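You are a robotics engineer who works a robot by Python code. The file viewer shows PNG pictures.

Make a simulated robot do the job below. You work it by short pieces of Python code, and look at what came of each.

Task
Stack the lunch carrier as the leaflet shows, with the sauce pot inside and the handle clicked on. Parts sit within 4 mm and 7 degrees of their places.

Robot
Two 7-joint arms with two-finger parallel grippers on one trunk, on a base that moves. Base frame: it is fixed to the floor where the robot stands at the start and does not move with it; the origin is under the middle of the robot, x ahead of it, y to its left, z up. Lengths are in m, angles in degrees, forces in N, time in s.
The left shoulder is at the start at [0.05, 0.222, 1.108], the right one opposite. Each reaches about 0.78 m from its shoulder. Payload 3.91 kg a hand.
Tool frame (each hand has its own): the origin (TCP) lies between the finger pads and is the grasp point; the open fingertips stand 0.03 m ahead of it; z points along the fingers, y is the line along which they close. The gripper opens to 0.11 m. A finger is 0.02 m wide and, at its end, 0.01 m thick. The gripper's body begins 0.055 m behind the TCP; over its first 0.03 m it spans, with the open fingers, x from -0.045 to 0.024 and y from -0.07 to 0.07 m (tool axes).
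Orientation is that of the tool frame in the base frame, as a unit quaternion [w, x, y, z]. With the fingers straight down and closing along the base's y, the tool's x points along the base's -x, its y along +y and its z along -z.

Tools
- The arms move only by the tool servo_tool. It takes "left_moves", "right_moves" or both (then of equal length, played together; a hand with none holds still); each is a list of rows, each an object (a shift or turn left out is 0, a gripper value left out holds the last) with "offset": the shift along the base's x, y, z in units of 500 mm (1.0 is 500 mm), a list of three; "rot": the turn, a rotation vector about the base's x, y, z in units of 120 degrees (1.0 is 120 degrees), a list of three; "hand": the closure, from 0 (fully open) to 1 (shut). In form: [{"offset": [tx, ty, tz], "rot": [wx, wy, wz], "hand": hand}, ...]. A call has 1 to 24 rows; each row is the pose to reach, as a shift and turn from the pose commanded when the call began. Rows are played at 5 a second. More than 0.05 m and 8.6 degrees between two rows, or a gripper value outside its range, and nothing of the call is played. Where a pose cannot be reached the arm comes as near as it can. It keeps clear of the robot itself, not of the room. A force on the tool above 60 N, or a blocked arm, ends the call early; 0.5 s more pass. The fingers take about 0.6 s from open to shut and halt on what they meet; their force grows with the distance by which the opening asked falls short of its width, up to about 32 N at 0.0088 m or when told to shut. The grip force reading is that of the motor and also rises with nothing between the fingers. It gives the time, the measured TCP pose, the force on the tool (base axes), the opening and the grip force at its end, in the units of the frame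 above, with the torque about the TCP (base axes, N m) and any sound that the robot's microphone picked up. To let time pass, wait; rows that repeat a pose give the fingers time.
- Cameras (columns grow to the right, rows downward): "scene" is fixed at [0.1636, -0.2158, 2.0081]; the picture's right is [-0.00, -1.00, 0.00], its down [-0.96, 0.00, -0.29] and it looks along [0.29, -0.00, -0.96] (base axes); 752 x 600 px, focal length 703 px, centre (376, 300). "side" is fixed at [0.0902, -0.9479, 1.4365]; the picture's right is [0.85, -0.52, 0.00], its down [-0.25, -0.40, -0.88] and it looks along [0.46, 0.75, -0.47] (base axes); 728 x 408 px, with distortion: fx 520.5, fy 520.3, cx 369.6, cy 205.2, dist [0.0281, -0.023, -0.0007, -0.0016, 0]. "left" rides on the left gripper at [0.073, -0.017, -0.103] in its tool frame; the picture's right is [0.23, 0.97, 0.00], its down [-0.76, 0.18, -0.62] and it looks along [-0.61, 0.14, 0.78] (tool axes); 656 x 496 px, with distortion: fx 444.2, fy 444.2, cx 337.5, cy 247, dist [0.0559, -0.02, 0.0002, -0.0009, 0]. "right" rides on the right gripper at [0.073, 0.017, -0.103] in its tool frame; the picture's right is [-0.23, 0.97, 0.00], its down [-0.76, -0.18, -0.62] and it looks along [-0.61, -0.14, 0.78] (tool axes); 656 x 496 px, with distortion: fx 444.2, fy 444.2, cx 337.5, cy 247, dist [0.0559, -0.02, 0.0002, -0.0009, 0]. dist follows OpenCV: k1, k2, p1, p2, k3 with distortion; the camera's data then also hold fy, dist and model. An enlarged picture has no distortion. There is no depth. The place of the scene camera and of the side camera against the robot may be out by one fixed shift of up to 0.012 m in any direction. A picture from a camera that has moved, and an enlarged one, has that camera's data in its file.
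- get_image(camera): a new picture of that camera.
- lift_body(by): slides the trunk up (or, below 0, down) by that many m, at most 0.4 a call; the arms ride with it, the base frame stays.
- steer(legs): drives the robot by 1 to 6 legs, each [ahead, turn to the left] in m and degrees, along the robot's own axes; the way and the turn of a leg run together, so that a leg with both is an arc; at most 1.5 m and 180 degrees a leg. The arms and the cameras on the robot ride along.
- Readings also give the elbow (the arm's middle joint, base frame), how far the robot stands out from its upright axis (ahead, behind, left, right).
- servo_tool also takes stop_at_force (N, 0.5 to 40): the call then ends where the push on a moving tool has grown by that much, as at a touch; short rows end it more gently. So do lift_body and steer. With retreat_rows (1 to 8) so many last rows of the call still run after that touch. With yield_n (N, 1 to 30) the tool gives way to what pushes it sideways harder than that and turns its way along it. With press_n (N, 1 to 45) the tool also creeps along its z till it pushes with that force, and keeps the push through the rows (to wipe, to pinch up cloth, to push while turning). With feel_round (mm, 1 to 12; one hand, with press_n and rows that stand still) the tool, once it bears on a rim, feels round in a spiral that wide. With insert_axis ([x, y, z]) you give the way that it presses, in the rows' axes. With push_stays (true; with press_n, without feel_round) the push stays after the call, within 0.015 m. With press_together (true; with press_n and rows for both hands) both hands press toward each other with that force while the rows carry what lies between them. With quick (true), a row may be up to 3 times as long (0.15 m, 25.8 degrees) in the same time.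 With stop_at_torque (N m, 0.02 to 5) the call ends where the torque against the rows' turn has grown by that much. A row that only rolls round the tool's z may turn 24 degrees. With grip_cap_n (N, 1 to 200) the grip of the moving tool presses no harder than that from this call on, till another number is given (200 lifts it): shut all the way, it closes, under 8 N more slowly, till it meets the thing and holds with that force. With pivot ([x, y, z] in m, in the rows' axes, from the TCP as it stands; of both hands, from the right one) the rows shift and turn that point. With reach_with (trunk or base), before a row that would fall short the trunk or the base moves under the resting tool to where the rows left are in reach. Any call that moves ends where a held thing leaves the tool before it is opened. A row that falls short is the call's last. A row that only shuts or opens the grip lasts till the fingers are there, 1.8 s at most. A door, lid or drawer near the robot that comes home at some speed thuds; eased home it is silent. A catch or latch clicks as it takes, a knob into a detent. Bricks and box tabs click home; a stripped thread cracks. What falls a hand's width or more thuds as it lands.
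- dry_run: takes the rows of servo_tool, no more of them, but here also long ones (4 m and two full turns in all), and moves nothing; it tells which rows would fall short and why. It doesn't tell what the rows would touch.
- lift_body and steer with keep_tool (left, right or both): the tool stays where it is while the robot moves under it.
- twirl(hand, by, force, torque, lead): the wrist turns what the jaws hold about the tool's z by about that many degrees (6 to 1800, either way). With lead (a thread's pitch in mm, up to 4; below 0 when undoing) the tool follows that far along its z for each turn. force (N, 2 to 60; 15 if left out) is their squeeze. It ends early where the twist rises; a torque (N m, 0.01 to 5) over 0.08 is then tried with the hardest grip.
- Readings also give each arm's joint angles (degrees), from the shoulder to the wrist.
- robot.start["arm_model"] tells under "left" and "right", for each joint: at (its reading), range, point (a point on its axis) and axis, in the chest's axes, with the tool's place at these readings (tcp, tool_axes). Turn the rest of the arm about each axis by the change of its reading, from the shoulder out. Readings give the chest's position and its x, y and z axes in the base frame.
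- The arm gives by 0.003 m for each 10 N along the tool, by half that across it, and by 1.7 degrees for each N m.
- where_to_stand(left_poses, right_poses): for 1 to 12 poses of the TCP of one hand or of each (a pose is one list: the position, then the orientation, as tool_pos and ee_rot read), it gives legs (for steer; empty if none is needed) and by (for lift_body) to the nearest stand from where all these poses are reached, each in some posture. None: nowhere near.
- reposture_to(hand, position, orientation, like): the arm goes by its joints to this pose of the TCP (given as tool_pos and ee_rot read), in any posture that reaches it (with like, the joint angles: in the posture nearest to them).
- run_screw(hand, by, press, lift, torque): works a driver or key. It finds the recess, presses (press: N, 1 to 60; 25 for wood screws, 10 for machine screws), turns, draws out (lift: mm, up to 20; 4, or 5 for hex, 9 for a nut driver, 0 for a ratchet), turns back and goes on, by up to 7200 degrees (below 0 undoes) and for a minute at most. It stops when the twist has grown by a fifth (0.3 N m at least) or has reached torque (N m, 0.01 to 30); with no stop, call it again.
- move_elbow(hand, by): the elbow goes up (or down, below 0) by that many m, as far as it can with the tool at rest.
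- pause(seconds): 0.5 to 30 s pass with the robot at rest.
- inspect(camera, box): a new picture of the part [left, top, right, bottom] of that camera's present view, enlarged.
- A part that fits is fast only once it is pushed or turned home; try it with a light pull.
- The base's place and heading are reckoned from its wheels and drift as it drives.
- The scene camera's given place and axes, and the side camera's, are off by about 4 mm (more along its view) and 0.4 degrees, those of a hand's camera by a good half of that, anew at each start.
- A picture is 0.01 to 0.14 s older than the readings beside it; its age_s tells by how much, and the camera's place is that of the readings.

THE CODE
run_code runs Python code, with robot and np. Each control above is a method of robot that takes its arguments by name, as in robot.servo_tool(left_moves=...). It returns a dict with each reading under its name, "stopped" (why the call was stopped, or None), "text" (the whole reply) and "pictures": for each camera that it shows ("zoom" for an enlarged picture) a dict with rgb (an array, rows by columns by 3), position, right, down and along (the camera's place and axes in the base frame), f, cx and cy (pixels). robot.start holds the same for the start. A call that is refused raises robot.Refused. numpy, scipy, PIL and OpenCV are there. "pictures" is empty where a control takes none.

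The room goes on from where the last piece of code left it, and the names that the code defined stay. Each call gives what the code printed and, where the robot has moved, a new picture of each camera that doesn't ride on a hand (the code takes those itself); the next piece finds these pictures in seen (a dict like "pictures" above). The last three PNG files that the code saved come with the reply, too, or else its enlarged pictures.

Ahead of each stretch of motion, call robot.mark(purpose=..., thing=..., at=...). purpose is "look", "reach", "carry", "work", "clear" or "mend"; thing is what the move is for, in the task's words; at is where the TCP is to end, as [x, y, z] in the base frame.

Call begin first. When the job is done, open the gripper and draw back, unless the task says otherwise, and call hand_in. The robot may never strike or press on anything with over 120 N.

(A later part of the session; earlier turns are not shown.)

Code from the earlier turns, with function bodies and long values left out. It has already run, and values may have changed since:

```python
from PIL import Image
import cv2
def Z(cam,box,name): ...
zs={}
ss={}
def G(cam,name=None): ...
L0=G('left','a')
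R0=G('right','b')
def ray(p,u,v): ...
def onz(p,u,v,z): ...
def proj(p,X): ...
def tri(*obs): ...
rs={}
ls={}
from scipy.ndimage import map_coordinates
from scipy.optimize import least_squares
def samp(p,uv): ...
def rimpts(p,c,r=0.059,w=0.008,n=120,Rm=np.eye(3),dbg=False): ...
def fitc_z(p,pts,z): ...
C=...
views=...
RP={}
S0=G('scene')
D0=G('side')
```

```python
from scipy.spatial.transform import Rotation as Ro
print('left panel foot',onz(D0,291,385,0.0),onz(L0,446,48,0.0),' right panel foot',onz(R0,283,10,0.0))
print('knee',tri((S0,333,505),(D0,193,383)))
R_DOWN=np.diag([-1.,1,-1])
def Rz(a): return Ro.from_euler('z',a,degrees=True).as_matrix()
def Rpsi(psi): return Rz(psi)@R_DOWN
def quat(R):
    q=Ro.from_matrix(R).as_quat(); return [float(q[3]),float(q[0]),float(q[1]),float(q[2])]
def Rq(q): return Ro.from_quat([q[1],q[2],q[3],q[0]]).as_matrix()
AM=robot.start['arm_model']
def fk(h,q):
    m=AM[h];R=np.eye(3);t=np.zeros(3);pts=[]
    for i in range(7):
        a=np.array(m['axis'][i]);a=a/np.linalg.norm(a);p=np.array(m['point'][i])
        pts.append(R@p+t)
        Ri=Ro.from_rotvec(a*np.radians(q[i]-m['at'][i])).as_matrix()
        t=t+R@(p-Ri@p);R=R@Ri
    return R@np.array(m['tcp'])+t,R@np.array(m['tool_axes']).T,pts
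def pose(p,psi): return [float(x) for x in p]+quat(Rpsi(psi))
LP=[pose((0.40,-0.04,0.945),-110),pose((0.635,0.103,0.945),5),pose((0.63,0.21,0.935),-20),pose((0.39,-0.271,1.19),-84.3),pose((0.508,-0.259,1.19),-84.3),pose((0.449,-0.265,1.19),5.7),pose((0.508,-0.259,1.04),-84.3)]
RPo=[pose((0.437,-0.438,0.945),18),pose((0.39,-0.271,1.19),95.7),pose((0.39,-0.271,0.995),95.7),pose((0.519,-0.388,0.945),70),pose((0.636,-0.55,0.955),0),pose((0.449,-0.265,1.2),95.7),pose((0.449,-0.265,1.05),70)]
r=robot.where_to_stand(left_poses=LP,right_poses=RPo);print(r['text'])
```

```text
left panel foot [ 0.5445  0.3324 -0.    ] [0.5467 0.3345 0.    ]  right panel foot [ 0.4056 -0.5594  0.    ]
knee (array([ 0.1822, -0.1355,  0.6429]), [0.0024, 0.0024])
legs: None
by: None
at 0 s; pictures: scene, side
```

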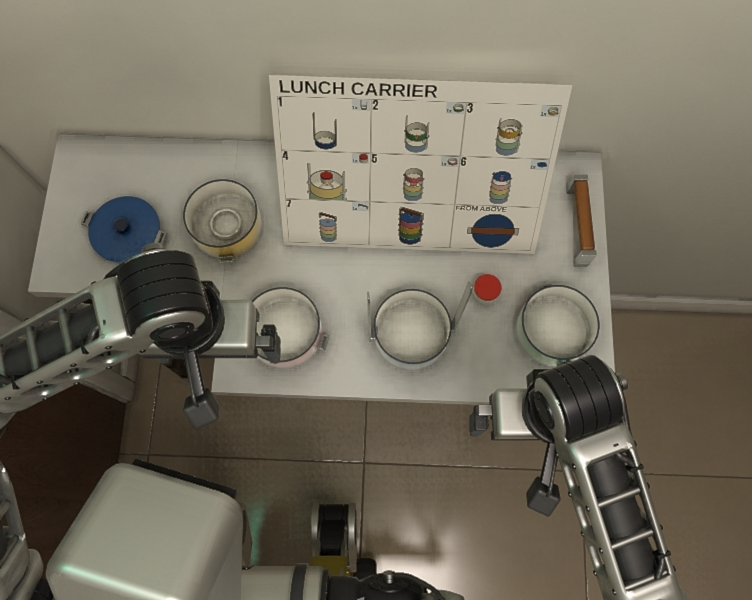

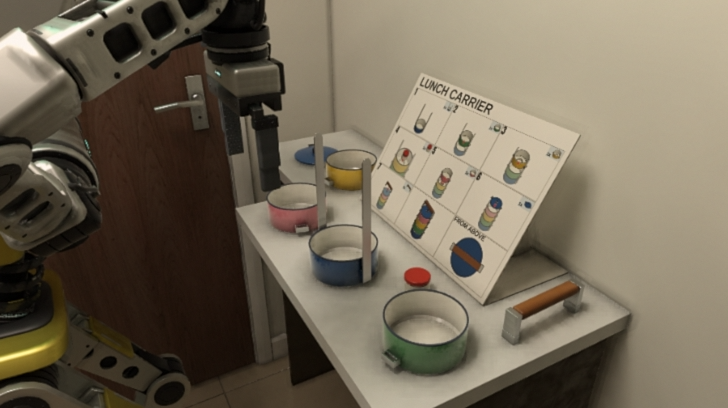

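```python
def fkJ(h,q):
    m=AM[h];R=np.eye(3);t=np.zeros(3);pts=[];ax=[]
    for i in range(7):
        a=AX[h][i];p=PT[h][i]
        pts.append(R@p+t);ax.append(R@a)
        th=np.radians(q[i]-m['at'][i]);K=KK[h][i]
        Ri=np.eye(3)+np.sin(th)*K+(1-np.cos(th))*K@K
        t=t+R@(p-Ri@p);R=R@Ri
    P=R@np.array(m['tcp'])+t
    J=np.array([np.r_[np.cross(a,P-p),a] for a,p in zip(ax,pts)]).T
    return P,R@np.array(m['tool_axes']).T,J,pts
AX={h:[np.array(a)/np.linalg.norm(a) for a in AM[h]['axis']] for h in AM}
PT={h:[np.array(a) for a in AM[h]['point']] for h in AM}
KK={h:[np.array([[0,-a[2],a[1]],[a[2],0,-a[0]],[-a[1],a[0],0]]) for a in AX[h]] for h in AM}
def ik(h,P,R,q0,it=60,mg=3):
    rg=np.array(AM[h]['range']);lo=rg[:,0]+mg;hi=rg[:,1]-mg;q=np.clip(np.array(q0,float),lo,hi)
    for k in range(it):
        p,r,J,pts=fkJ(h,q)
        e=np.r_[P-p,0.2*Ro.from_matrix(R@r.T).as_rotvec()]
        if np.linalg.norm(e)<2e-4: break
        J=J.copy();J[3:]*=0.2
        free=np.ones(7,bool)
        for _ in range(3):
            Jf=J*free
            dq=np.degrees(Jf.T@np.linalg.solve(Jf@Jf.T+1e-4*np.eye(6),e))
            bl=((q<=lo+1e-6)&(dq<0))|((q>=hi-1e-6)&(dq>0))
            if not bl.any(): break
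            free&=~bl
        s=min(1,15/ (abs(dq).max()+1e-9));q=np.clip(q+s*dq,lo,hi)
    return q,np.linalg.norm(e),pts
def test(h,p,psi,st,cz,q0=None):
    B=Rz(st[2]);P=B.T@(np.array(p)-[st[0],st[1],cz]);R=B.T@Rpsi(psi)
    best=None
    for s in ([q0] if q0 is not None else [AM[h]['at'],[60,60,-50,70,130,-90,0] if h=='left' else [60,60,-50,70,130,-90,0]]):
        q,e,pts=ik(h,P,R,s)
        if best is None or e<best[1]: best=(q,e,B@pts[3]+[st[0],st[1],cz])
        if e<5e-4: break
    return best
LPs=[((0.40,-0.04,0.945),-110),((0.635,0.103,0.945),5),((0.63,0.21,0.935),-20),((0.39,-0.271,1.19),-84.3),((0.508,-0.259,1.19),-84.3),((0.449,-0.265,1.19),-84.3),((0.508,-0.259,1.04),-84.3)]
RPs=[((0.437,-0.438,0.945),18),((0.39,-0.271,1.19),95.7),((0.39,-0.271,0.995),95.7),((0.519,-0.388,0.945),70),((0.636,-0.55,0.955),0),((0.449,-0.265,1.2),95.7),((0.449,-0.265,1.05),70)]
for st,cz in [((0,0,0),1.108),((0.10,-0.12,0),1.108),((0.10,-0.12,0),1.23),((0.13,-0.14,0),1.23)]:
    print(st,cz)
    for h,Ps in (('left',LPs),('right',RPs)):
        for p,psi in Ps:
            q,e,el=test(h,p,psi,st,cz);print('  ',h,p,psi,round(e,4),np.round(q),np.round(el,2))
```

```text
(0, 0, 0) 1.108
   left (0.4, -0.04, 0.945) -110 0.0 [ 97.   8. -93.  91.  97. -88. -27.] [0.35 0.24 1.14]
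   left (0.635, 0.103, 0.945) 5 0.0184 [ 91.  -3. -81.  17.  82. -93.  25.] [0.34 0.15 1.12]
   left (0.63, 0.21, 0.935) -20 0.0 [  94.   11. -102.   25.  102.  -89.   -6.] [0.35 0.26 1.13]
   left (0.39, -0.271, 1.19) -84.3 0.1026 [132. -20. -95.  43. 132. -84.  -9.] [0.27 0.1  1.27]
   left (0.508, -0.259, 1.19) -84.3 0.116 [120. -20. -88.  35. 113. -85. -21.] [0.28 0.1  1.26]
   left (0.449, -0.265, 1.19) -84.3 0.107 [123. -20. -86.  38. 115. -88. -13.] [0.27 0.1  1.27]
   left (0.508, -0.259, 1.04) -84.3 0.093 [ 110.  -20. -102.   44.  115.  -74.  -19.] [0.32 0.1  1.17]
   right (0.437, -0.438, 0.945) 18 0.0 [-38. 121.  21.  90. 116. -70.  -7.] [ 0.16 -0.47  1.22]
   right (0.39, -0.271, 1.19) 95.7 0.0 [ -22.  137.   47.   91.  134. -101.  -62.] [ 0.15 -0.42  1.31]
   right (0.39, -0.271, 0.995) 95.7 0.0 [-34. 129.  35. 114. 117. -73. -53.] [ 0.17 -0.45  1.26]
   right (0.519, -0.388, 0.945) 70 0.0 [-57. 136.  36.  72. 123. -72. -59.] [ 0.24 -0.42  1.21]
   right (0.636, -0.55, 0.955) 0 0.0682 [ 91.  39. -77.  20.  75. -89. -20.] [ 0.31 -0.36  1.13]
   right (0.449, -0.265, 1.2) 95.7 0.0 [ -34.  144.   53.   74.  131. -104.  -67.] [ 0.2  -0.38  1.31]
   right (0.449, -0.265, 1.05) 70 0.0001 [-37. 139.  39.  96. 127. -79. -37.] [ 0.2  -0.41  1.29]
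(0.1, -0.12, 0) 1.108
   left (0.4, -0.04, 0.945) -110 0.0 [ 96.  33. -89. 129.  96. -90. -14.] [0.41 0.25 1.13]
   left (0.635, 0.103, 0.945) 5 0.0 [ 103.   36. -106.   76.  102.  -85.   43.] [0.4  0.26 1.16]
   left (0.63, 0.21, 0.935) -20 0.0 [ 100.   48. -102.   74.   98.  -87.    5.] [0.36 0.31 1.14]
   left (0.39, -0.271, 1.19) -84.3 0.0 [ 127.  -16.  -74.   63.  121. -108.    5.] [ 0.37 -0.    1.28]
   left (0.508, -0.259, 1.19) -84.3 0.0085 [ 122.  -20.  -77.   38.  109. -112.  -18.] [ 0.38 -0.02  1.26]
   left (0.449, -0.265, 1.19) -84.3 0.0001 [ 125.  -18.  -78.   51.  117. -110.   -7.] [ 0.37 -0.01  1.27]
   left (0.508, -0.259, 1.04) -84.3 0.0 [109. -13. -90.  62. 108. -95.  -8.] [0.42 0.01 1.2 ]
   right (0.437, -0.438, 0.945) 18 0.0001 [-21. 119.  14. 126. 108. -67.  23.] [ 0.22 -0.6   1.24]
   right (0.39, -0.271, 1.19) 95.7 0.0001 [-14. 144.  56. 110. 148. -93. -39.] [ 0.22 -0.5   1.35]
   right (0.39, -0.271, 0.995) 95.7 0.0 [-30. 144.  45. 135. 125. -61. -26.] [ 0.29 -0.51  1.32]
   right (0.519, -0.388, 0.945) 70 0.0 [-43. 135.  32. 109. 116. -63. -29.] [ 0.31 -0.55  1.26]
   right (0.636, -0.55, 0.955) 0 0.0 [-58. 139.  30.  59. 132. -73.  -1.] [ 0.36 -0.53  1.21]
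   right (0.449, -0.265, 1.2) 95.7 0.0 [ -37.  144.   77.   97.  135. -104.  -34.] [ 0.31 -0.5   1.31]
   right (0.449, -0.265, 1.05) 70 0.0 [-35. 144.  53. 118. 129. -74.  -8.] [ 0.3  -0.5   1.31]
(0.1, -0.12, 0) 1.23
   left (0.4, -0.04, 0.945) -110 0.0 [  87.   31. -108.  126.   76.  -76.  -13.] [0.41 0.24 1.21]
   left (0.635, 0.103, 0.945) 5 0.0001 [  91.   34. -111.   73.   97.  -71.   43.] [0.41 0.25 1.23]
   left (0.63, 0.21, 0.935) -20 0.0 [  88.   46. -108.   70.   95.  -71.    4.] [0.37 0.3  1.22]
   left (0.39, -0.271, 1.19) -84.3 0.0 [115. -13. -83.  82. 114. -94.  13.] [0.41 0.02 1.35]
   left (0.508, -0.259, 1.19) -84.3 0.0 [111. -14. -88.  59. 109. -98. -10.] [0.41 0.01 1.33]
   left (0.449, -0.265, 1.19) -84.3 0.0 [113. -12. -86.  72. 112. -96.   2.] [0.41 0.02 1.34]
   left (0.508, -0.259, 1.04) -84.3 0.0 [ 97. -13. -99.  68. 101. -83.  -5.] [0.43 0.02 1.26]
   right (0.437, -0.438, 0.945) 18 0.0 [-49. 120.  19. 122.  89. -51.  32.] [ 0.28 -0.6   1.31]
   right (0.39, -0.271, 1.19) 95.7 0.0002 [-22. 142.  50. 128. 137. -73. -32.] [ 0.25 -0.51  1.45]
   right (0.39, -0.271, 0.995) 95.7 0.0001 [-58. 144.  44. 137.  91. -55.  -6.] [ 0.37 -0.51  1.35]
   right (0.519, -0.388, 0.945) 70 0.0 [-61. 138.  30. 106. 104. -48. -23.] [ 0.36 -0.53  1.32]
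   right (0.636, -0.55, 0.955) 0 0.0 [ 71.  50. -72.  56.  78. -86.   5.] [ 0.35 -0.56  1.17]
   right (0.449, -0.265, 1.2) 95.7 0.0 [-32. 144.  55. 115. 132. -78. -36.] [ 0.29 -0.5   1.44]
   right (0.449, -0.265, 1.05) 70 0.0001 [-53. 144.  50. 124. 108. -62.   3.] [ 0.36 -0.5   1.37]
(0.13, -0.14, 0) 1.23
   left (0.4, -0.04, 0.945) -110 0.0 [  86.   35. -109.  133.   73.  -77.   -9.] [0.43 0.24 1.21]
   left (0.635, 0.103, 0.945) 5 0.0 [  93.   41. -113.   83.   95.  -70.   46.] [0.42 0.26 1.23]
   left (0.63, 0.21, 0.935) -20 0.0 [  89.   53. -109.   78.   93.  -71.    5.] [0.38 0.31 1.22]
   left (0.39, -0.271, 1.19) -84.3 0.0 [116. -10. -82.  91. 115. -93.  19.] [0.44 0.01 1.36]
   left (0.508, -0.259, 1.19) -84.3 0.0 [112.  -8. -86.  72. 110. -97.  -2.] [0.45 0.02 1.34]
   left (0.449, -0.265, 1.19) -84.3 0.0001 [113.  -8. -84.  83. 113. -95.   9.] [0.45 0.02 1.35]
   left (0.508, -0.259, 1.04) -84.3 0.0001 [ 98.  -7. -99.  80. 100. -81.   2.] [0.47 0.02 1.27]
   right (0.437, -0.438, 0.945) 18 0.0002 [-49. 118.  18. 130.  83. -53.  41.] [ 0.3  -0.62  1.31]
   right (0.39, -0.271, 1.19) 95.7 0.0 [-20. 144.  54. 132. 140. -71. -27.] [ 0.28 -0.52  1.46]
   right (0.39, -0.271, 0.995) 95.7 0.0 [  61.   43.  -73.  141.   74. -103.   -3.] [ 0.38 -0.55  1.12]
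   right (0.519, -0.388, 0.945) 70 0.0 [-59. 139.  29. 114.  99. -46. -14.] [ 0.39 -0.55  1.33]
   right (0.636, -0.55, 0.955) 0 0.0 [ 68.  56. -71.  71.  78. -86.  13.] [ 0.35 -0.6   1.17]
   right (0.449, -0.265, 1.2) 95.7 0.0001 [-34. 144.  61. 120. 133. -79. -28.] [ 0.33 -0.52  1.43]
   right (0.449, -0.265, 1.05) 70 0.0 [-57. 144.  57. 129. 104. -65.  13.] [ 0.4  -0.52  1.36]
at 0 s; pictures: none, as the robot has not moved
```

```python
ST=robot.start
def cur(h,r=None):
    r=r or ST
    return np.array(r[h+'_tool_pos'],float),Rq(r[h+'_ee_rot'])
def row(p0,R0,p,R,hand=None):
    d={'offset':[float(x) for x in (np.array(p)-p0)/0.5],'rot':[float(x) for x in np.degrees(Ro.from_matrix(R@R0.T).as_rotvec())/120]}
    if hand is not None: d['hand']=float(hand)
    return d
def emu(h,seq,st,cz):
    p0,R0=cur(h);B=Rz(st[2]);rows=[]
    for p,psi in seq:
        P=B.T@(np.array(p)-[st[0],st[1],cz])+[0,0,1.1077]
        rows.append(row(p0,R0,P,Rpsi(psi-st[2])))
    return robot.dry_run(**{h+'_moves':rows})['text']
Lseq=[((0.635,0.103,1.05),5),((0.635,0.103,0.945),5),((0.60,0.08,1.19),-20),((0.508,-0.259,1.2),-84.3),((0.508,-0.259,1.04),-84.3),((0.508,-0.259,1.2),-84.3),((0.40,-0.04,1.1),-110),((0.40,-0.04,0.945),-110),((0.40,-0.04,1.19),-110),((0.39,-0.271,1.19),-84.3),((0.39,-0.271,1.09),-84.3),((0.39,-0.271,1.19),-84.3),((0.63,0.21,1.05),-20),((0.63,0.21,0.935),-20),((0.449,-0.265,1.2),5.7),((0.449,-0.265,1.14),5.7)]
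Rseq=[((0.437,-0.438,1.05),18),((0.437,-0.438,0.945),18),((0.437,-0.438,1.19),50),((0.39,-0.271,1.19),95.7),((0.39,-0.271,0.995),95.7),((0.39,-0.271,1.19),95.7),((0.519,-0.388,1.19),70),((0.519,-0.388,0.945),70),((0.449,-0.265,1.2),70),((0.449,-0.265,1.05),70),((0.449,-0.265,1.2),70),((0.636,-0.55,1.1),0),((0.636,-0.55,0.955),0),((0.449,-0.265,1.22),95.7),((0.449,-0.265,1.16),95.7)]
for st,cz in [((0.10,-0.12,0),1.16),((0.10,-0.12,0),1.22)]:
    print(st,cz);print(emu('left',Lseq,st,cz));print(emu('right',Rseq,st,cz))
```

```text
(0.1, -0.12, 0) 1.16
every row is in reach
every row is in reach
(0.1, -0.12, 0) 1.22
every row is in reach
right hand would fall short: row 13 (row 13: joint 1, 2 at its end (1 is at the shoulder); short by 0.013 m and 0.0 degrees; another posture of the arm reaches the last pose; with reach_with the robot looks for a place from which the rows are in reach)
at 0 s; pictures: scene, side
```

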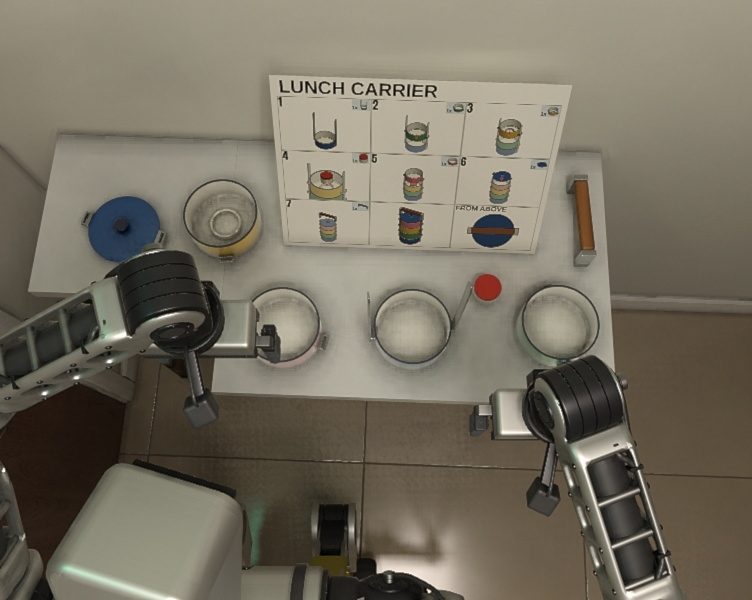

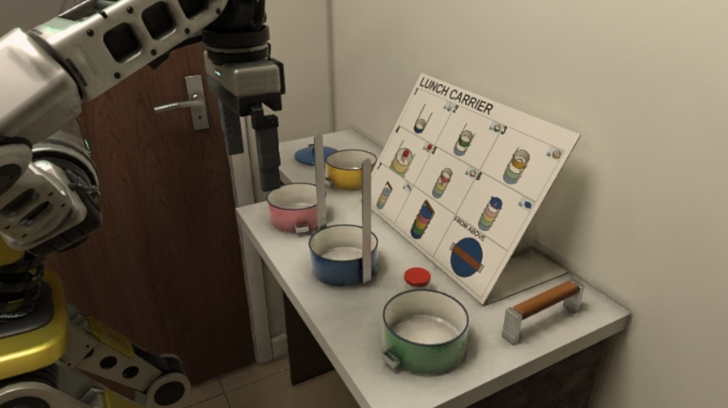

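```python
def crop(p,box,s,name=None,marks=None):
    im=p['rgb'][box[1]:box[3],box[0]:box[2]]
    im=cv2.resize(im,None,fx=s,fy=s,interpolation=cv2.INTER_CUBIC)
    im=np.clip(255*(im/255.)**0.75,0,255).astype(np.uint8).copy()
    if marks is not None:
        for u,v in marks: cv2.circle(im,(int(round((u-box[0]+.5)*s)),int(round((v-box[1]+.5)*s))),2,(255,0,255),-1)
    for u in range((box[0]//20+1)*20,box[2],20):
        x=int((u-box[0]+.5)*s);cv2.line(im,(x,0),(x,6),(255,255,0),1);cv2.putText(im,str(u),(x-12,17),0,0.35,(255,255,0),1)
    for v in range((box[1]//20+1)*20,box[3],20):
        y=int((v-box[1]+.5)*s);cv2.line(im,(0,y),(6,y),(255,255,0),1);cv2.putText(im,str(v),(8,y+4),0,0.35,(255,255,0),1)
    if name: Image.fromarray(im).save(name+'.png')
    return im
def ZZ(cam,box): return robot.inspect(camera=cam,box=[int(round(b)) for b in box])['pictures']['zoom']
def ZP(cam,X,zoom=6,base=None):
    p=base or G(cam);u,v=proj(p,X)[0];H,W=p['rgb'].shape[:2];w=W/zoom/2;h=H/zoom/2
    u=np.clip(u,w,W-w);v=np.clip(v,h,H-h)
    return ZZ(cam,[u-w,v-h,u+w,v+h])
def around(p,X,hw,hh,s,name=None,marks=None):
    u,v=proj(p,X)[0];H,W=p['rgb'].shape[:2]
    u=int(np.clip(u,hw,W-hw));v=int(np.clip(v,hh,H-hh))
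    return crop(p,[u-hw,v-hh,u+hw,v+hh],s,name,marks)
def save(name,*ims): Image.fromarray(np.hstack(ims)).save(name+'.png')
TL=np.array([0.4406,-0.2071,1.1333]);TR=np.array([0.454,-0.3408,1.1346])
sc_t=ZP('scene',(TL+TR)/2);sdL=ZP('side',TL);sdR=ZP('side',TR)
save('a',around(sc_t,TL,50,70,5),around(sc_t,TR,50,70,5))
save('b',around(sdL,TL,50,70,5),around(sdR,TR,50,70,5))
save('c',crop(zs['lid'],[85,200,195,320],5),crop(zs['lid'],[520,320,630,440],5))
```

```text
at 0 s; pictures: a.png, b.png, c.png
```

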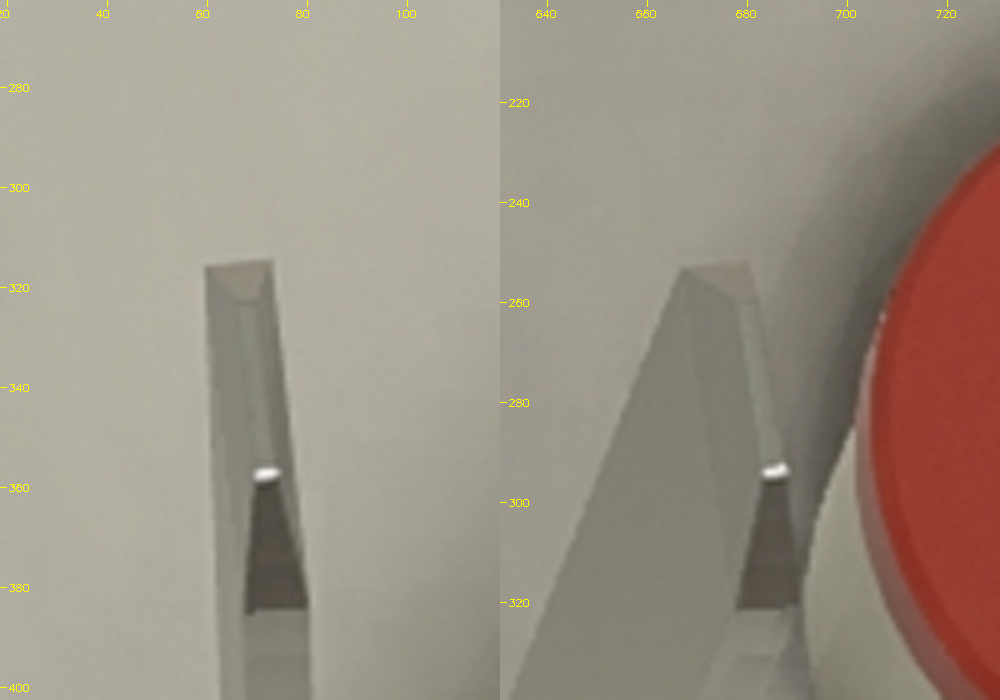

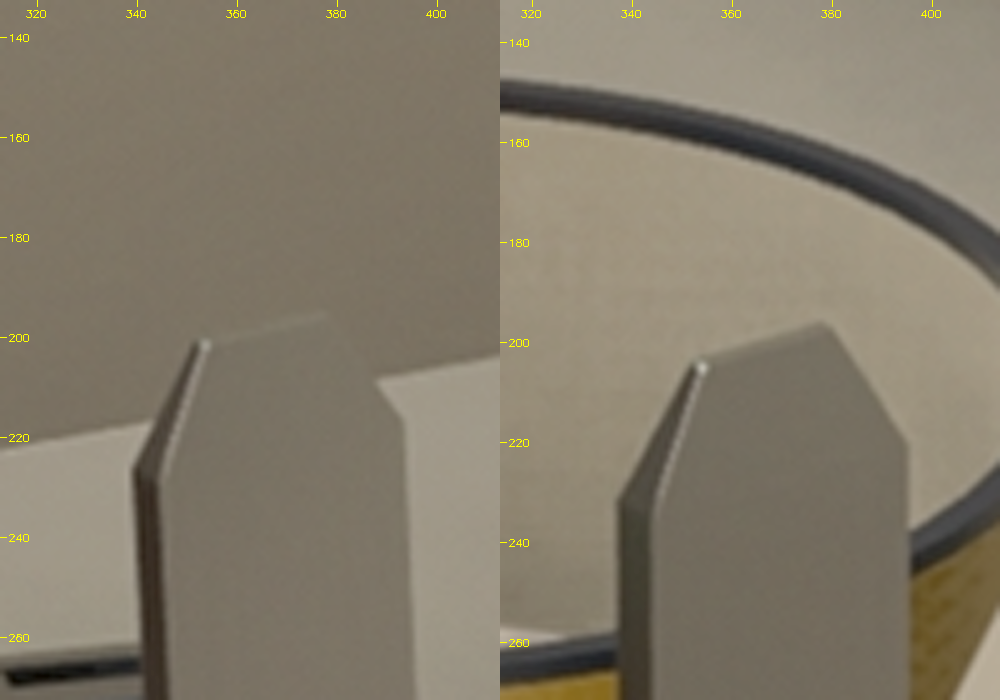

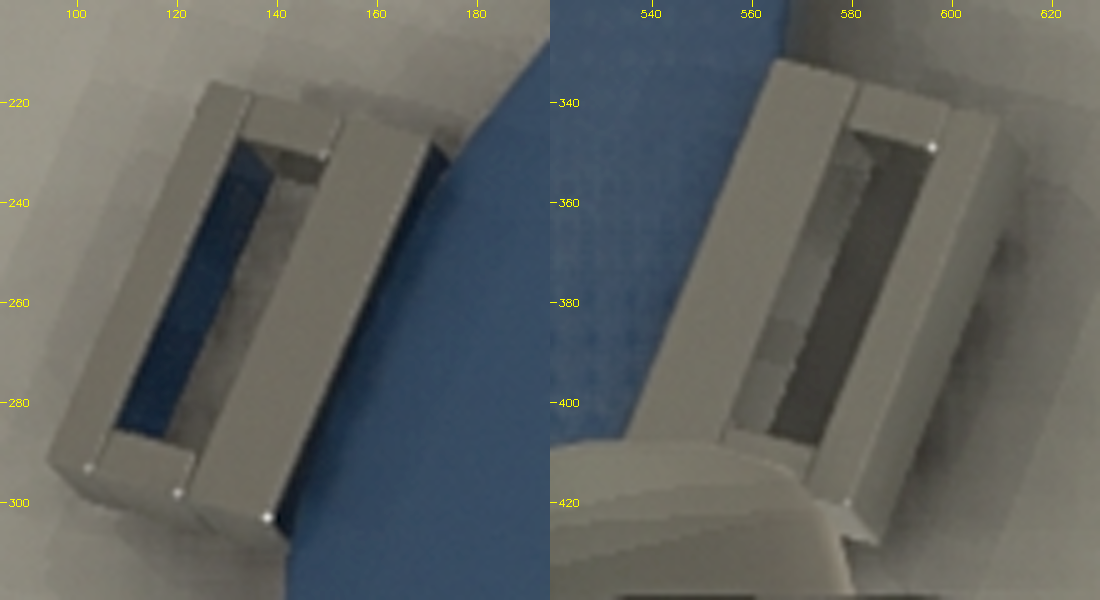

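```python
tL=tri((sc_t,70.3,339.8),(sdL,365.5,198.4));tR=tri((sc_t,682.9,276.5),(sdR,366.1,200.5))
print(tL,tR)
d=tL[0]-tR[0];print(np.linalg.norm(d),np.degrees(np.arctan2(d[1],d[0])),(tL[0]+tR[0])/2)
for z in (1.130,1.134,1.138):
    a=onz(sc_t,70.3,339.8,z);b=onz(sc_t,682.9,276.5,z);d=a-b;print(z,(a+b)/2,np.linalg.norm(d),np.degrees(np.arctan2(d[1],d[0])))
for z in (0.906,0.91):
    A=np.array([onz(zs['lid'],u,v,z) for u,v in [(132,227),(149.5,231),(123.5,290),(107.5,285.5)]])
    B=np.array([onz(zs['lid'],u,v,z) for u,v in [(580,345.5),(596,349.3),(573,408.7),(555.5,405)]])
    d=A.mean(0)-B.mean(0)
    print(np.linalg.norm(A-np.roll(A,1,0),axis=1),np.linalg.norm(B-np.roll(B,1,0),axis=1),(A.mean(0)+B.mean(0))/2,np.linalg.norm(d),np.degrees(np.arctan2(d[1],d[0])))
gl=np.array([0.388,-0.525,0.915])
sd_g=ZP('side',[0.42,-0.51,0.93]); r_g=ZP('right',gl+[0.006,0.011,0])
save('a',around(sd_g,gl,90,80,5))
save('b',around(r_g,gl+[0.006,0.011,0],100,80,5))
save('c',crop(zs['yellow'],[340,495,470,595],4),crop(zs['pink'],[535,340,645,465],4)[:400])
```

```text
(array([ 0.4399, -0.2077,  1.1347]), [0.0011, 0.0011]) (array([ 0.4533, -0.3414,  1.1352]), [0.0009, 0.0009])
0.13430937830751202 95.74021942734322 [ 0.4466 -0.2746  1.1349]
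1.13 [ 0.4472 -0.2746  1.13  ] 0.13513816859698638 95.91540265267028
1.134 [ 0.4459 -0.2743  1.134 ] 0.13452257507188906 95.91540265267025
1.138 [ 0.4446 -0.274   1.138 ] 0.13390698154679173 95.91540265267028
[0.0186 0.0053 0.0189 0.0049] [0.0188 0.0048 0.0186 0.0051] [0.6331 0.2102 0.906 ] 0.1353313707264336 74.1958049714249
[0.0186 0.0053 0.0188 0.0049] [0.0187 0.0047 0.0185 0.0051] [0.6314 0.2086 0.91  ] 0.13484019435141711 74.19580497142485
at 0 s; pictures: a.png, b.png, c.png
```

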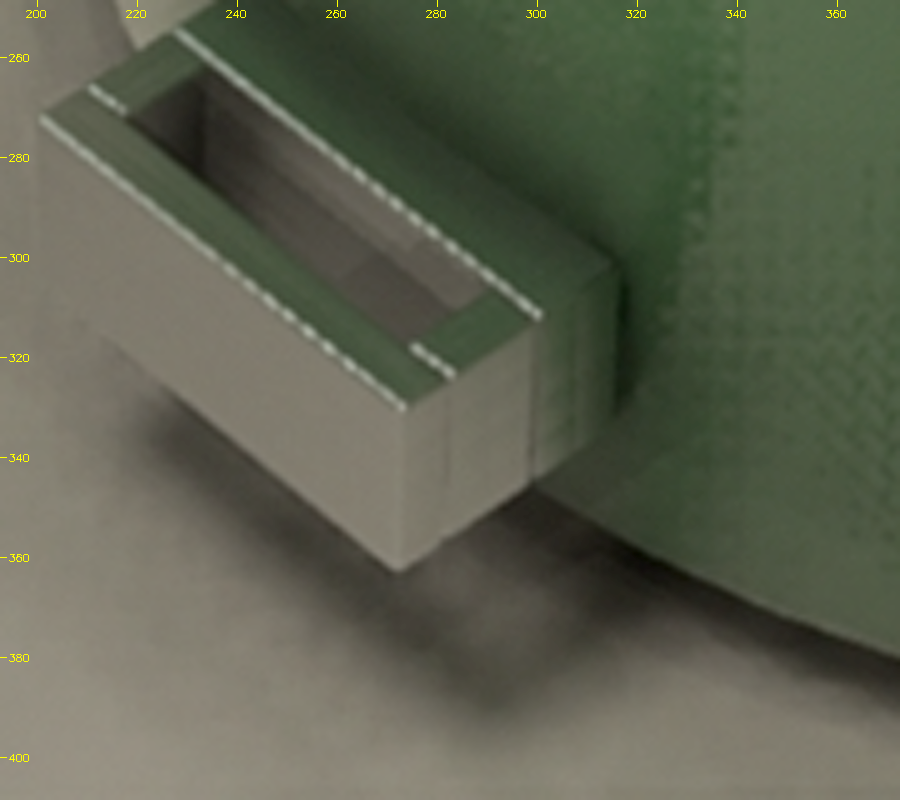

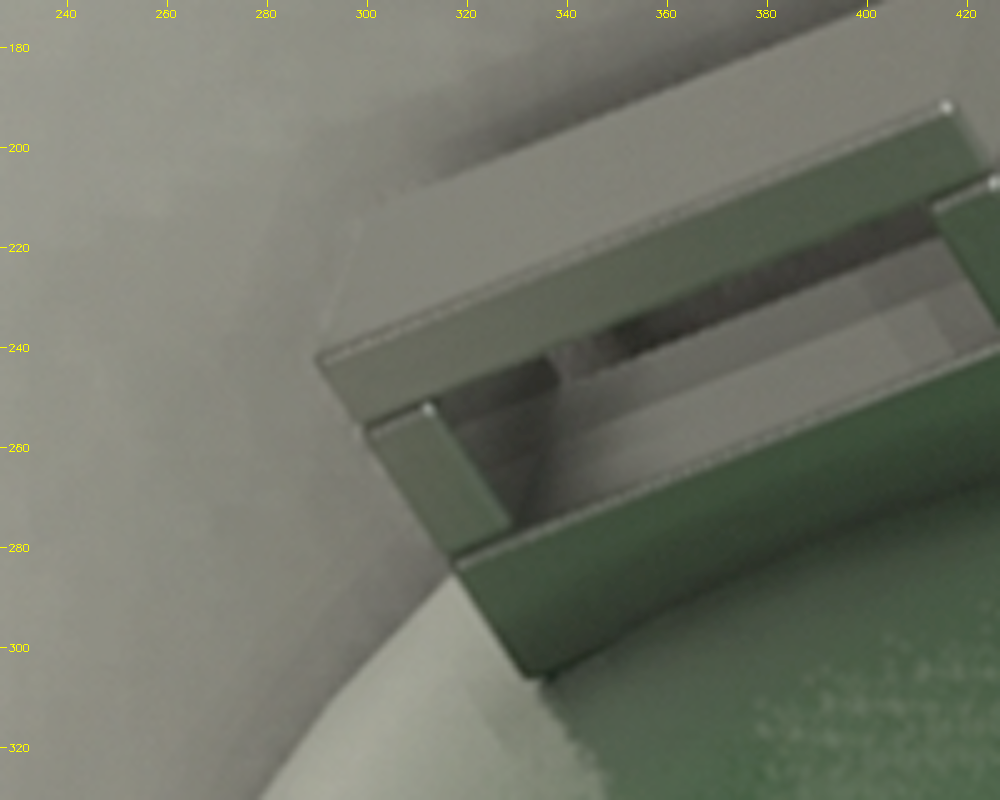

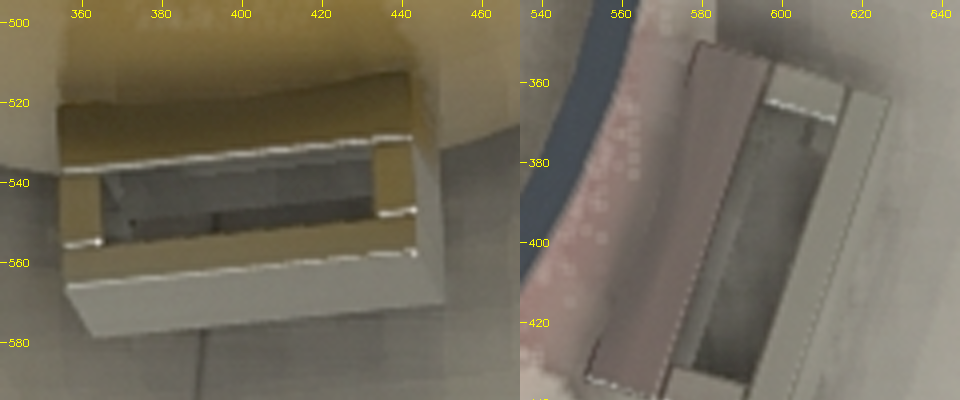

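```python
from scipy.ndimage import gaussian_filter1d
RO,RI=0.0605,0.0575
def adj(p,x):
    q=dict(p);Rm=Ro.from_rotvec(x[3:6]).as_matrix()
    q['position']=np.array(p['position'])+x[:3]
    for k in('right','down','along'):
        v=np.array(p[k],float);q[k]=Rm@(v/np.linalg.norm(v))
    return q
def rimedges(p,c,Rm=np.eye(3),w=0.004,n=120):
    out=[];c=np.array(c)
    for a in np.linspace(0,2*np.pi,n,endpoint=False):
        e=Rm@np.array([np.cos(a),np.sin(a),0]);t=Rm@np.array([-np.sin(a),np.cos(a),0])
        far=(c+0.059*e-p['position'])@e>0
        r=RO if far else RI
        X=c+r*e;uv=proj(p,np.array([X,X+1e-3*t,X+1e-3*e]))
        tt=uv[1]-uv[0];tt/=np.linalg.norm(tt);nn=np.array([-tt[1],tt[0]])
        if nn@(uv[2]-uv[0])<0: nn=-nn
        bw=3*abs(nn@(uv[2]-uv[0]))
        if not far: nn=-nn      # nn: from the dark band outwards
        pm=p['f']/((X-p['position'])@p['along']);W=w*pm
        s=np.arange(-W-bw-4,W+6,0.25);col=samp(p,uv[0]+s[:,None]*nn)
        if np.isnan(col).any(): continue
        g=col.mean(1);dg=gaussian_filter1d(g,3,order=1)*4
        ok=(abs(s)<=W)
        best=None
        for i in np.where(ok)[0][1:-1]:
            if dg[i]>dg[i-1] and dg[i]>=dg[i+1] and dg[i]>6:
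                j=i-int(4*max(bw/2,2));
                if j<0: continue
                b=col[j];o=col[min(i+12,len(s)-1)]
                if b.mean()<72 and b[2]>b[0]-3 and b[2]<b[0]+34 and o.mean()>b.mean()+22:
                    j2=i-int(4*(bw*2.2+5))
                    if far and j2>=0 and col[j2].mean()<b.mean()+15: continue
                    if best is None or dg[i]>dg[best]: best=i
        if best is not None: out.append([*(uv[0]+s[best]*nn),r])
    return np.array(out).reshape(-1,3)
def rimres(p,E,c,Rm=np.eye(3)):
    c=np.array(c);n=Rm[:,2]
    x=(E[:,0]-p['cx'])/p['f'];y=(E[:,1]-p['cy'])/p['f']
    D=x[:,None]*p['right']+y[:,None]*p['down']+p['along'];o=p['position']
    t=((c-o)@n)/(D@n);P=o+D*t[:,None]-c;r=np.linalg.norm(P,axis=1)
    e=P/r[:,None];tg=np.cross(n,e);m=np.cross(tg,D);m/=np.linalg.norm(m,axis=1)[:,None]
    return (r-E[:,2])*abs((m*e).sum(1))
CC={'green':[0.4514,-0.5039,0.955],'blue':[0.4461,-0.2739,0.955],'yellow':[0.6383,0.0359,0.955],'pink':[0.4498,-0.0697,0.955]}
OB=[]
for k in CC:
    OB.append((k,'scene',zs[k],rimedges(zs[k],CC[k])))
    p=ZP('side',CC[k],zoom=3.2 if k=='green' else 4.2)
    OB.append((k,'side',p,rimedges(p,CC[k])))
    print(k,len(OB[-2][3]),len(OB[-1][3]))
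save('a',crop(OB[1][2],[0,0,728,408],1,marks=OB[1][3][:,:2]),crop(OB[3][2],[0,0,728,408],1,marks=OB[3][3][:,:2]))
ks=list(CC)
def res(x):
    cs={k:[x[6+2*i],x[7+2*i],x[14+i]] for i,k in enumerate(ks)}
    r=[x[:3]/0.005,x[3:6]/np.radians(0.5)]
    for k,n,p,E in OB:
        r.append(rimres(adj(p,x[:6]) if n=='side' else p,E,cs[k])/0.0005)
    for X,a,b in ((x[18:21],(70.3,339.8),(sdL,365.5,198.4)),(x[21:24],(682.9,276.5),(sdR,366.1,200.5))):
        r.append((proj(sc_t,X)[0]-a)/0.5);r.append((proj(adj(b[0],x[:6]),X)[0]-b[1:])/0.5)
    r.append((x[18:20]+x[21:23]-2*np.array(cs['blue'][:2]))/0.0004);r.append([(x[20]-x[23])/0.0002])
    r.append((x[14:18]-x[14:18].mean())/0.0003)
    return np.concatenate(r)
x0=np.r_[np.zeros(6),np.array([CC[k][:2] for k in ks]).ravel(),[0.955]*4,tL[0],tR[0]]
s=least_squares(res,x0,loss='soft_l1',x_scale=1e-3);x=s.x
print(x[:3],np.degrees(x[3:6]));print(x[6:14].reshape(4,2),x[14:18],x[18:21],x[21:24]);print(np.median(abs(s.fun))*0.5,s.fun[-15:])
```

```text
green 96 110
blue 79 101
yellow 119 46
pink 53 69
[-0.0063 -0.005   0.0021] [-0.0769 -0.1054 -0.062 ]
[[ 0.4516 -0.504 ]
 [ 0.4461 -0.2739]
 [ 0.6386  0.0361]
 [ 0.4499 -0.0696]] [0.9543 0.9544 0.9544 0.9543] [ 0.439  -0.2074  1.1341] [ 0.4528 -0.3411  1.1342]
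0.04980231300931515 [-0.1114 -0.355  -0.2148 -0.1791 -0.3549 -0.2487  0.0178  0.3593 -1.0429
 -1.4639 -0.4923 -0.0858  0.0804  0.032  -0.0266]
at 0 s; pictures: a.png
```

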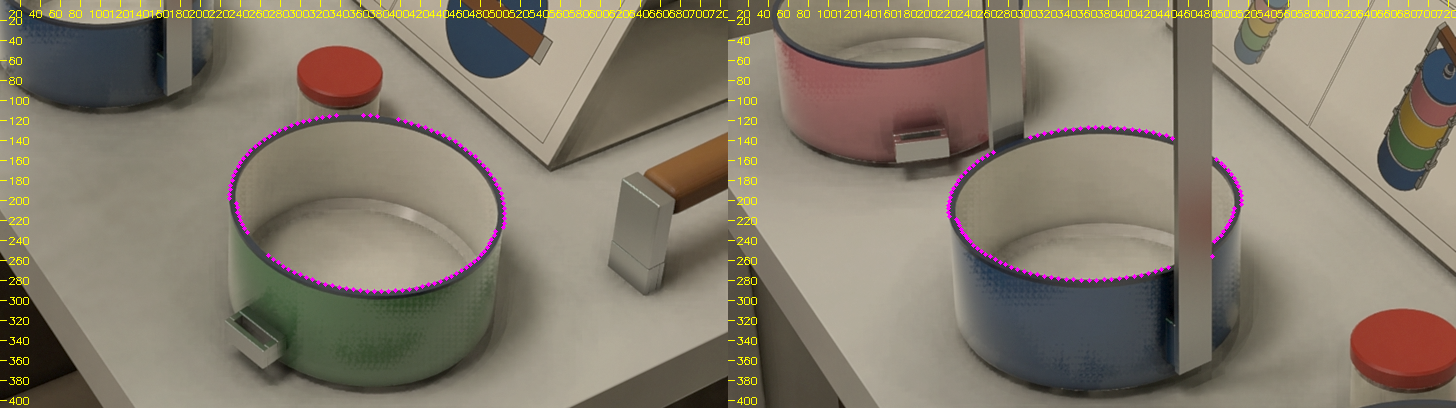

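```python
SIDE=x[:6].copy();TL=x[18:21].copy();TR=x[21:24].copy()
CC={k:np.array([x[6+2*i],x[7+2*i],x[14+i]]) for i,k in enumerate(ks)}
def A(p): return adj(p,SIDE)
def lugpt(c,ang,r,t,dz,Rm=np.eye(3)): return np.array(c)+Rm@Rz(ang)@np.array([r,t,dz])
# green near lug from the side camera: top outer corners and a bottom corner
def f(q):
    P=[lugpt(CC['green'],q[0],q[1],-q[2],q[3]),lugpt(CC['green'],q[0],q[1],q[2],q[3]),lugpt(CC['green'],q[0],q[1],q[2],q[4])]
    return np.r_[(proj(A(sd_g),np.array(P))-[(200.5,272),(273.7,330.3),(272.3,363)]).ravel(),(q[1]-0.0724)/0.0002]
s=least_squares(f,[198,0.0723,0.012,-0.036,-0.044],x_scale=[1,.001,.001,.001,.001]);print('green',s.x,s.fun)
def f(q):
    P=[lugpt(CC['yellow'],q[0],q[1],-q[2],q[3]),lugpt(CC['yellow'],q[0],q[1],q[2],q[3])]
    return np.r_[(proj(zs['yellow'],np.array(P))-[(356,566.5),(443.8,557.7)]).ravel(),(q[1]-0.0724)/0.0002]
s=least_squares(f,[185,0.0723,0.012,-0.036],x_scale=[1,.001,.001,.001]);print('yellow',s.x,s.fun)
def f(q):
    P=[lugpt(CC['pink'],q[0],q[1],q[2],q[3]),lugpt(CC['pink'],q[0],q[1],-q[2],q[3])]
    return np.r_[(proj(zs['pink'],np.array(P))-[(627,364),(600,448)]).ravel(),(q[1]-0.0724)/0.0002]
s=least_squares(f,[250,0.0723,0.012,-0.036],x_scale=[1,.001,.001,.001]);print('pink',s.x,s.fun)
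sc_p=ZP('scene',[0.516,-0.397,0.92]);sd_p=A(ZP('side',[0.516,-0.397,0.92]))
save('a',around(sc_p,[0.516,-0.397,0.92],110,110,2.5),crop(sd_p,[250,90,470,310],2.5))
sc_h=ZP('scene',[0.63,-0.56,0.93]);sd_h=A(ZP('side',[0.63,-0.56,0.93],zoom=6))
save('b',crop(sd_h,[0,0,728,408],1.6))
sd_l=A(ZP('side',[0.63,0.209,0.92]))
save('c',crop(sd_l,[200,110,520,290],3),crop(zs['lid'],[270,240,405,375],4))
```

```text
green [189.8149   0.0724   0.0121  -0.0347  -0.0446] [ 0.2599 -0.2414 -0.2388  0.2356  0.1081  0.0035  0.0789]
yellow [185.6534   0.0724   0.0121  -0.0354] [ 0.0075 -0.1598  0.036   0.1344  0.0161]
pink [253.4179   0.0724   0.012   -0.0381] [ 0.0133  0.0024 -0.007  -0.0041 -0.0041]
at 0 s; pictures: a.png, b.png, c.png
```

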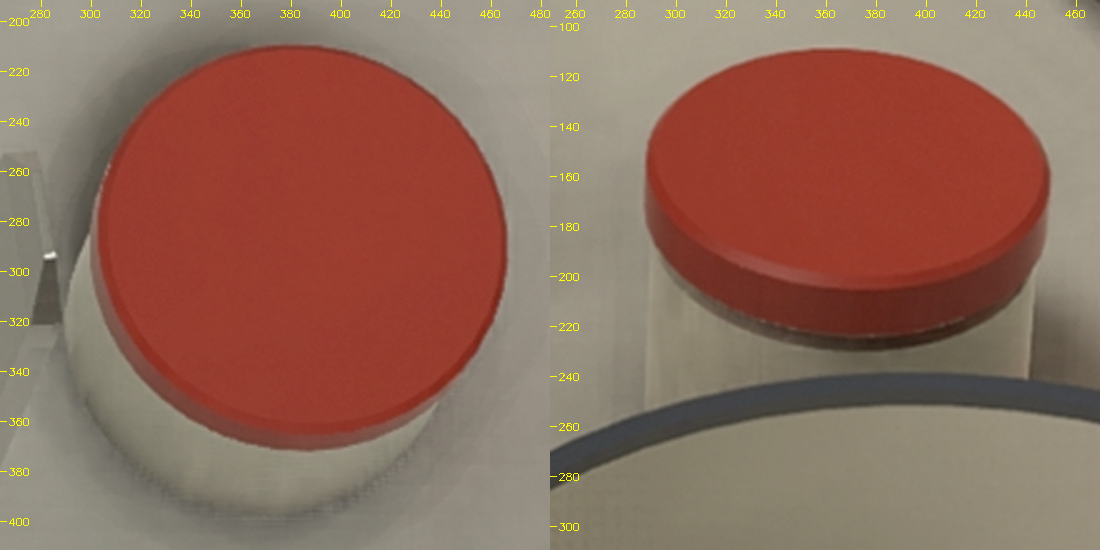

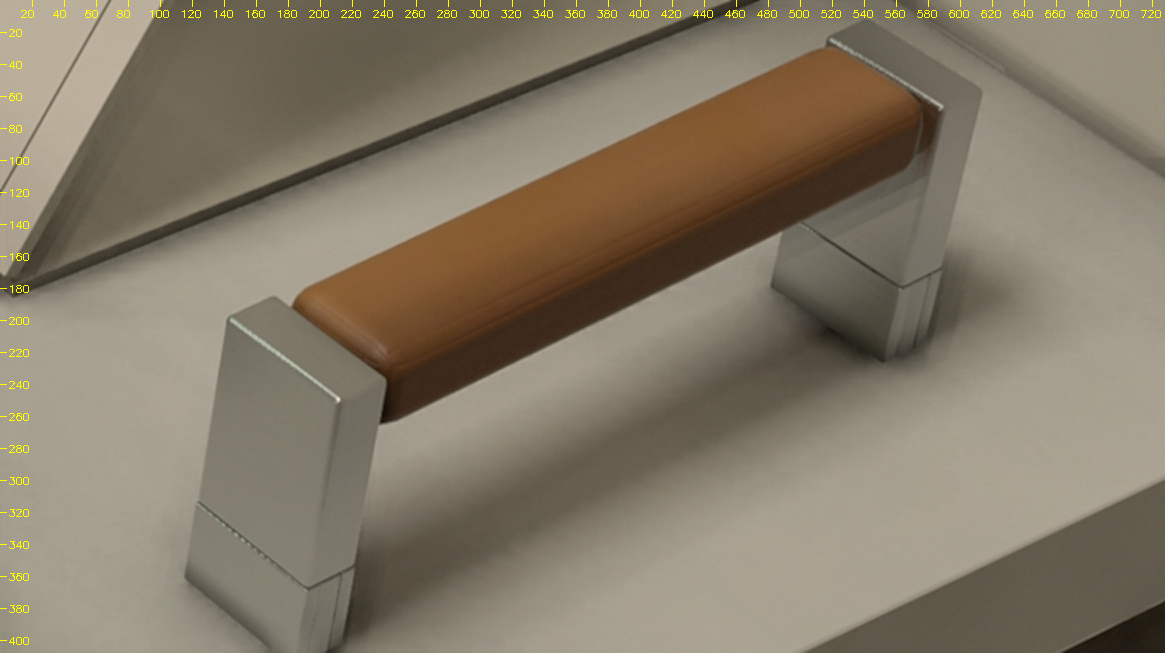

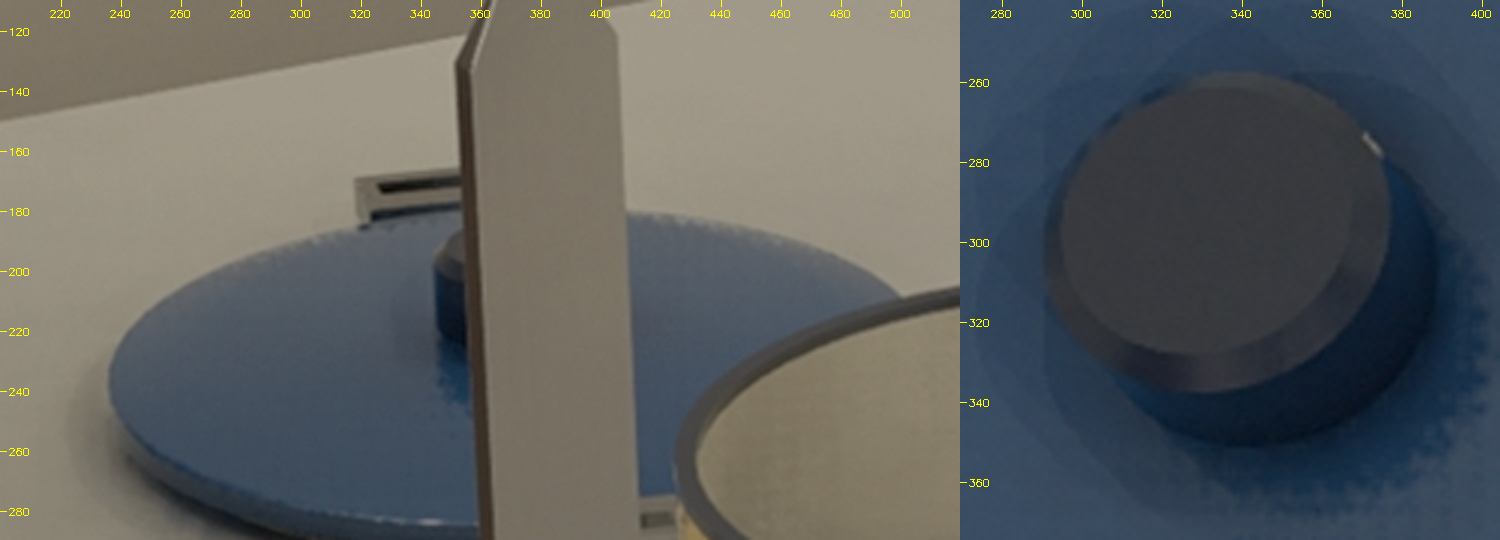

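```python
print('pot',tri((sc_p,384.5,286.5),(sd_p,369,155.5)), 'dia',164/sc_p['f']*((np.array([0.516,-0.397,0.936])-sc_p['position'])@sc_p['along']))
hn=[tri((zs['handle'],*a),(sd_h,*b)) for a,b in [((336,513),(143,199)),((411,512),(212,251)),((409,483),(241,236)),((333,484),(172,185))]]
hf=[tri((zs['handle'],*a),(sd_h,*b)) for a,b in [((294,107),(518,25)),((366,106),(589,67)),((364,78),(614,56)),((291,79),(542,13))]]
for t in hn+hf: print(t)
a=np.mean([t[0] for t in hn],0);b=np.mean([t[0] for t in hf],0);d=b-a
print('handle',(a+b)/2,np.linalg.norm(d),np.degrees(np.arctan2(d[1],d[0])))
print('foot',tri((zs['handle'],290,572),(sd_h,116,360)),'seam',tri((zs['handle'],303,556),(sd_h,125,313)))
for z in (0.92,0.925,0.93): print('knob',z,onz(zs['lid'],331.5,294.5,z))
def f(q): return (proj(zs['pink'],lugpt(CC['pink'],q[0],q[1],0.012,-0.035))[0]-(627,364))
print('pink',least_squares(f,[250,0.0723],x_scale=[1,.001]).x)
pc=ZZ('scene',[140,350,265,450]);save('a',crop(pc,[0,0,752,600],1))
pd=ZZ('scene',[480,430,605,530]);save('b',crop(pd,[0,0,752,600],1))
for h,p in(('left',pc),('right',pd)):
    P,R=cur(h);s=-1 if h=='left' else 1
    print(h,proj(p,P+R@np.array([0.073,s*0.017,-0.103])-[0.003,0.009,0]),'mm/px',1e3*((P+[0,0,.103]-p['position'])@p['along'])/p['f'])
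```

```text
pot (array([ 0.5162, -0.3976,  0.9337]), [0.0, 0.0]) dia 0.0438982982756576
(array([ 0.5627, -0.5497,  0.9498]), [0.0001, 0.0001])
(array([ 0.5628, -0.5722,  0.9499]), [0.0001, 0.0001])
(array([ 0.572 , -0.5723,  0.9505]), [0.0002, 0.0002])
(array([ 0.5721, -0.5497,  0.95  ]), [0.0002, 0.0002])
(array([ 0.6973, -0.549 ,  0.9496]), [0.0001, 0.0001])
(array([ 0.6973, -0.5712,  0.9503]), [0.0002, 0.0002])
(array([ 0.7068, -0.5715,  0.9503]), [0.0001, 0.0001])
(array([ 0.7068, -0.5488,  0.9498]), [0.0001, 0.0001])
handle [ 0.6347 -0.5605  0.95  ] 0.13468460128908857 0.35736614931267235
foot (array([ 0.5623, -0.5496,  0.8988]), [0.0001, 0.0001]) seam (array([ 0.5624, -0.5497,  0.9139]), [0.0004, 0.0004])
knob 0.92 [0.6341 0.211  0.92  ]
knob 0.925 [0.6319 0.209  0.925 ]
knob 0.93 [0.6298 0.207  0.93  ]
pink [252.8356   0.0727]
left [[384.8635 306.7106]] mm/px 0.15468159199259987
right [[369.9207 341.9029]] mm/px 0.16481693745404524
at 0 s; pictures: a.png, b.png
```

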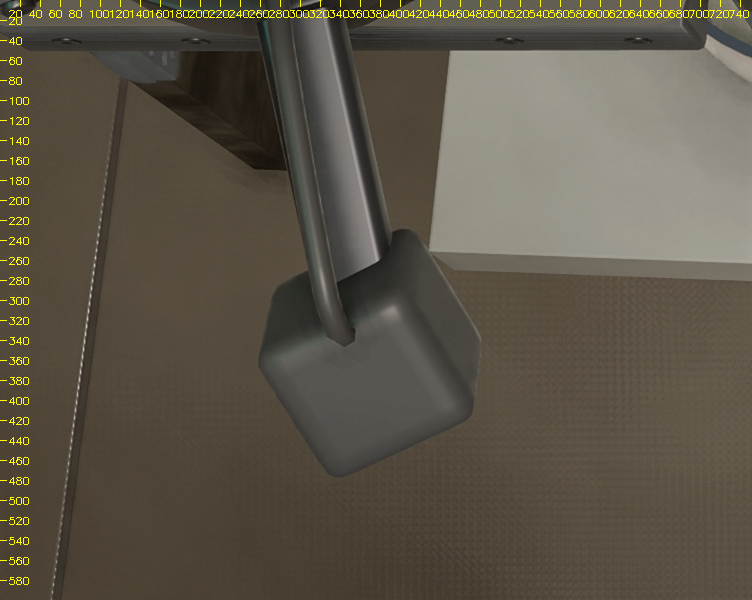

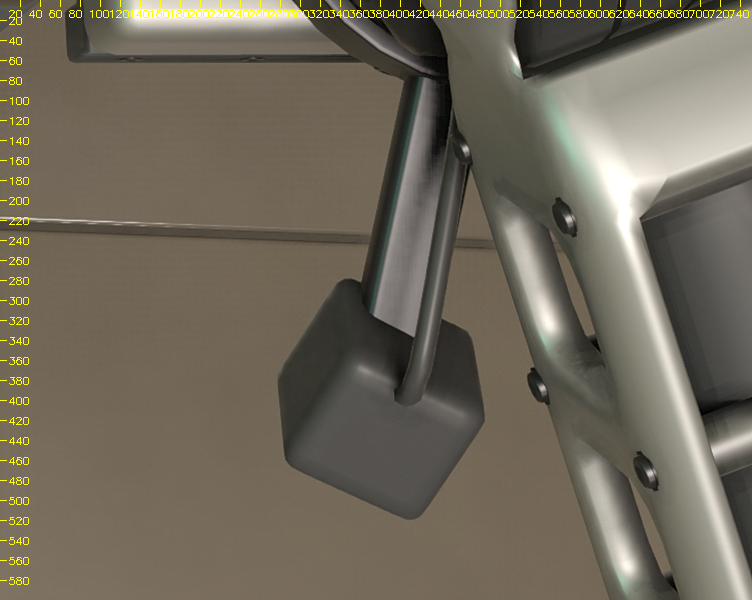

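```python
def show(r,keys=('time','left_tool_pos','left_ee_rot','left_ft_force','left_width','right_tool_pos','right_ee_rot','right_ft_force','right_width','robot x, y, heading','chest position')):
    print(r['text'])
robot.mark(purpose='reach',thing='green tin',at=[0.366,-0.502,1.26])
r=robot.lift_body(by=0.05);print(r['stopped'],r['chest position'])
r=robot.steer(legs=[[0.03,-59.6],[0.105,0],[0.03,60]]);ST=r;show(r)
```

```text
None [0.0007, 0.0001, 1.1584]
time: 7.8
left_tool_pos: [0.4404, -0.1474, 1.3259]
left_ee_rot: [0.0, -0.003, 1.0, 0.0]
left_ft_force: [0.6, 0.1, -0.6]
left_torque: [-0.03, 0.01, -0.02]
left_width: 0.11
left_grasp_force: 0.1
left_joint angles: [138.3, 0.1, -85.1, 59.8, 133.0, -115.1, 72.0]
left_elbow: [0.3479, 0.0887, 1.3818]
right_tool_pos: [0.3709, -0.4955, 1.2597]
right_ee_rot: [0.001, -0.003, 1.0, 0.0]
right_ft_force: [-0.3, 0.4, -0.5]
right_torque: [-0.02, -0.03, 0.0]
right_width: 0.1101
right_grasp_force: 0.1
right_joint angles: [17.8, 126.8, 14.0, 102.7, 134.8, -110.2, 19.8]
right_elbow: [0.1145, -0.5752, 1.3361]
trunk travel left (down, up): [-0.4, 0.082]
robot x, y, heading: [0.0988, -0.1105, 0.5]
stands out: [0.384, 0.293, 0.293, 0.529]
chest position: [0.1001, -0.1161, 1.1587]
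chest axes: [[1.0, 0.0065, 0.0001], [-0.0065, 1.0, 0.0001], [-0.0001, -0.0001, 1.0]]
at 8 s; pictures: scene, side
```

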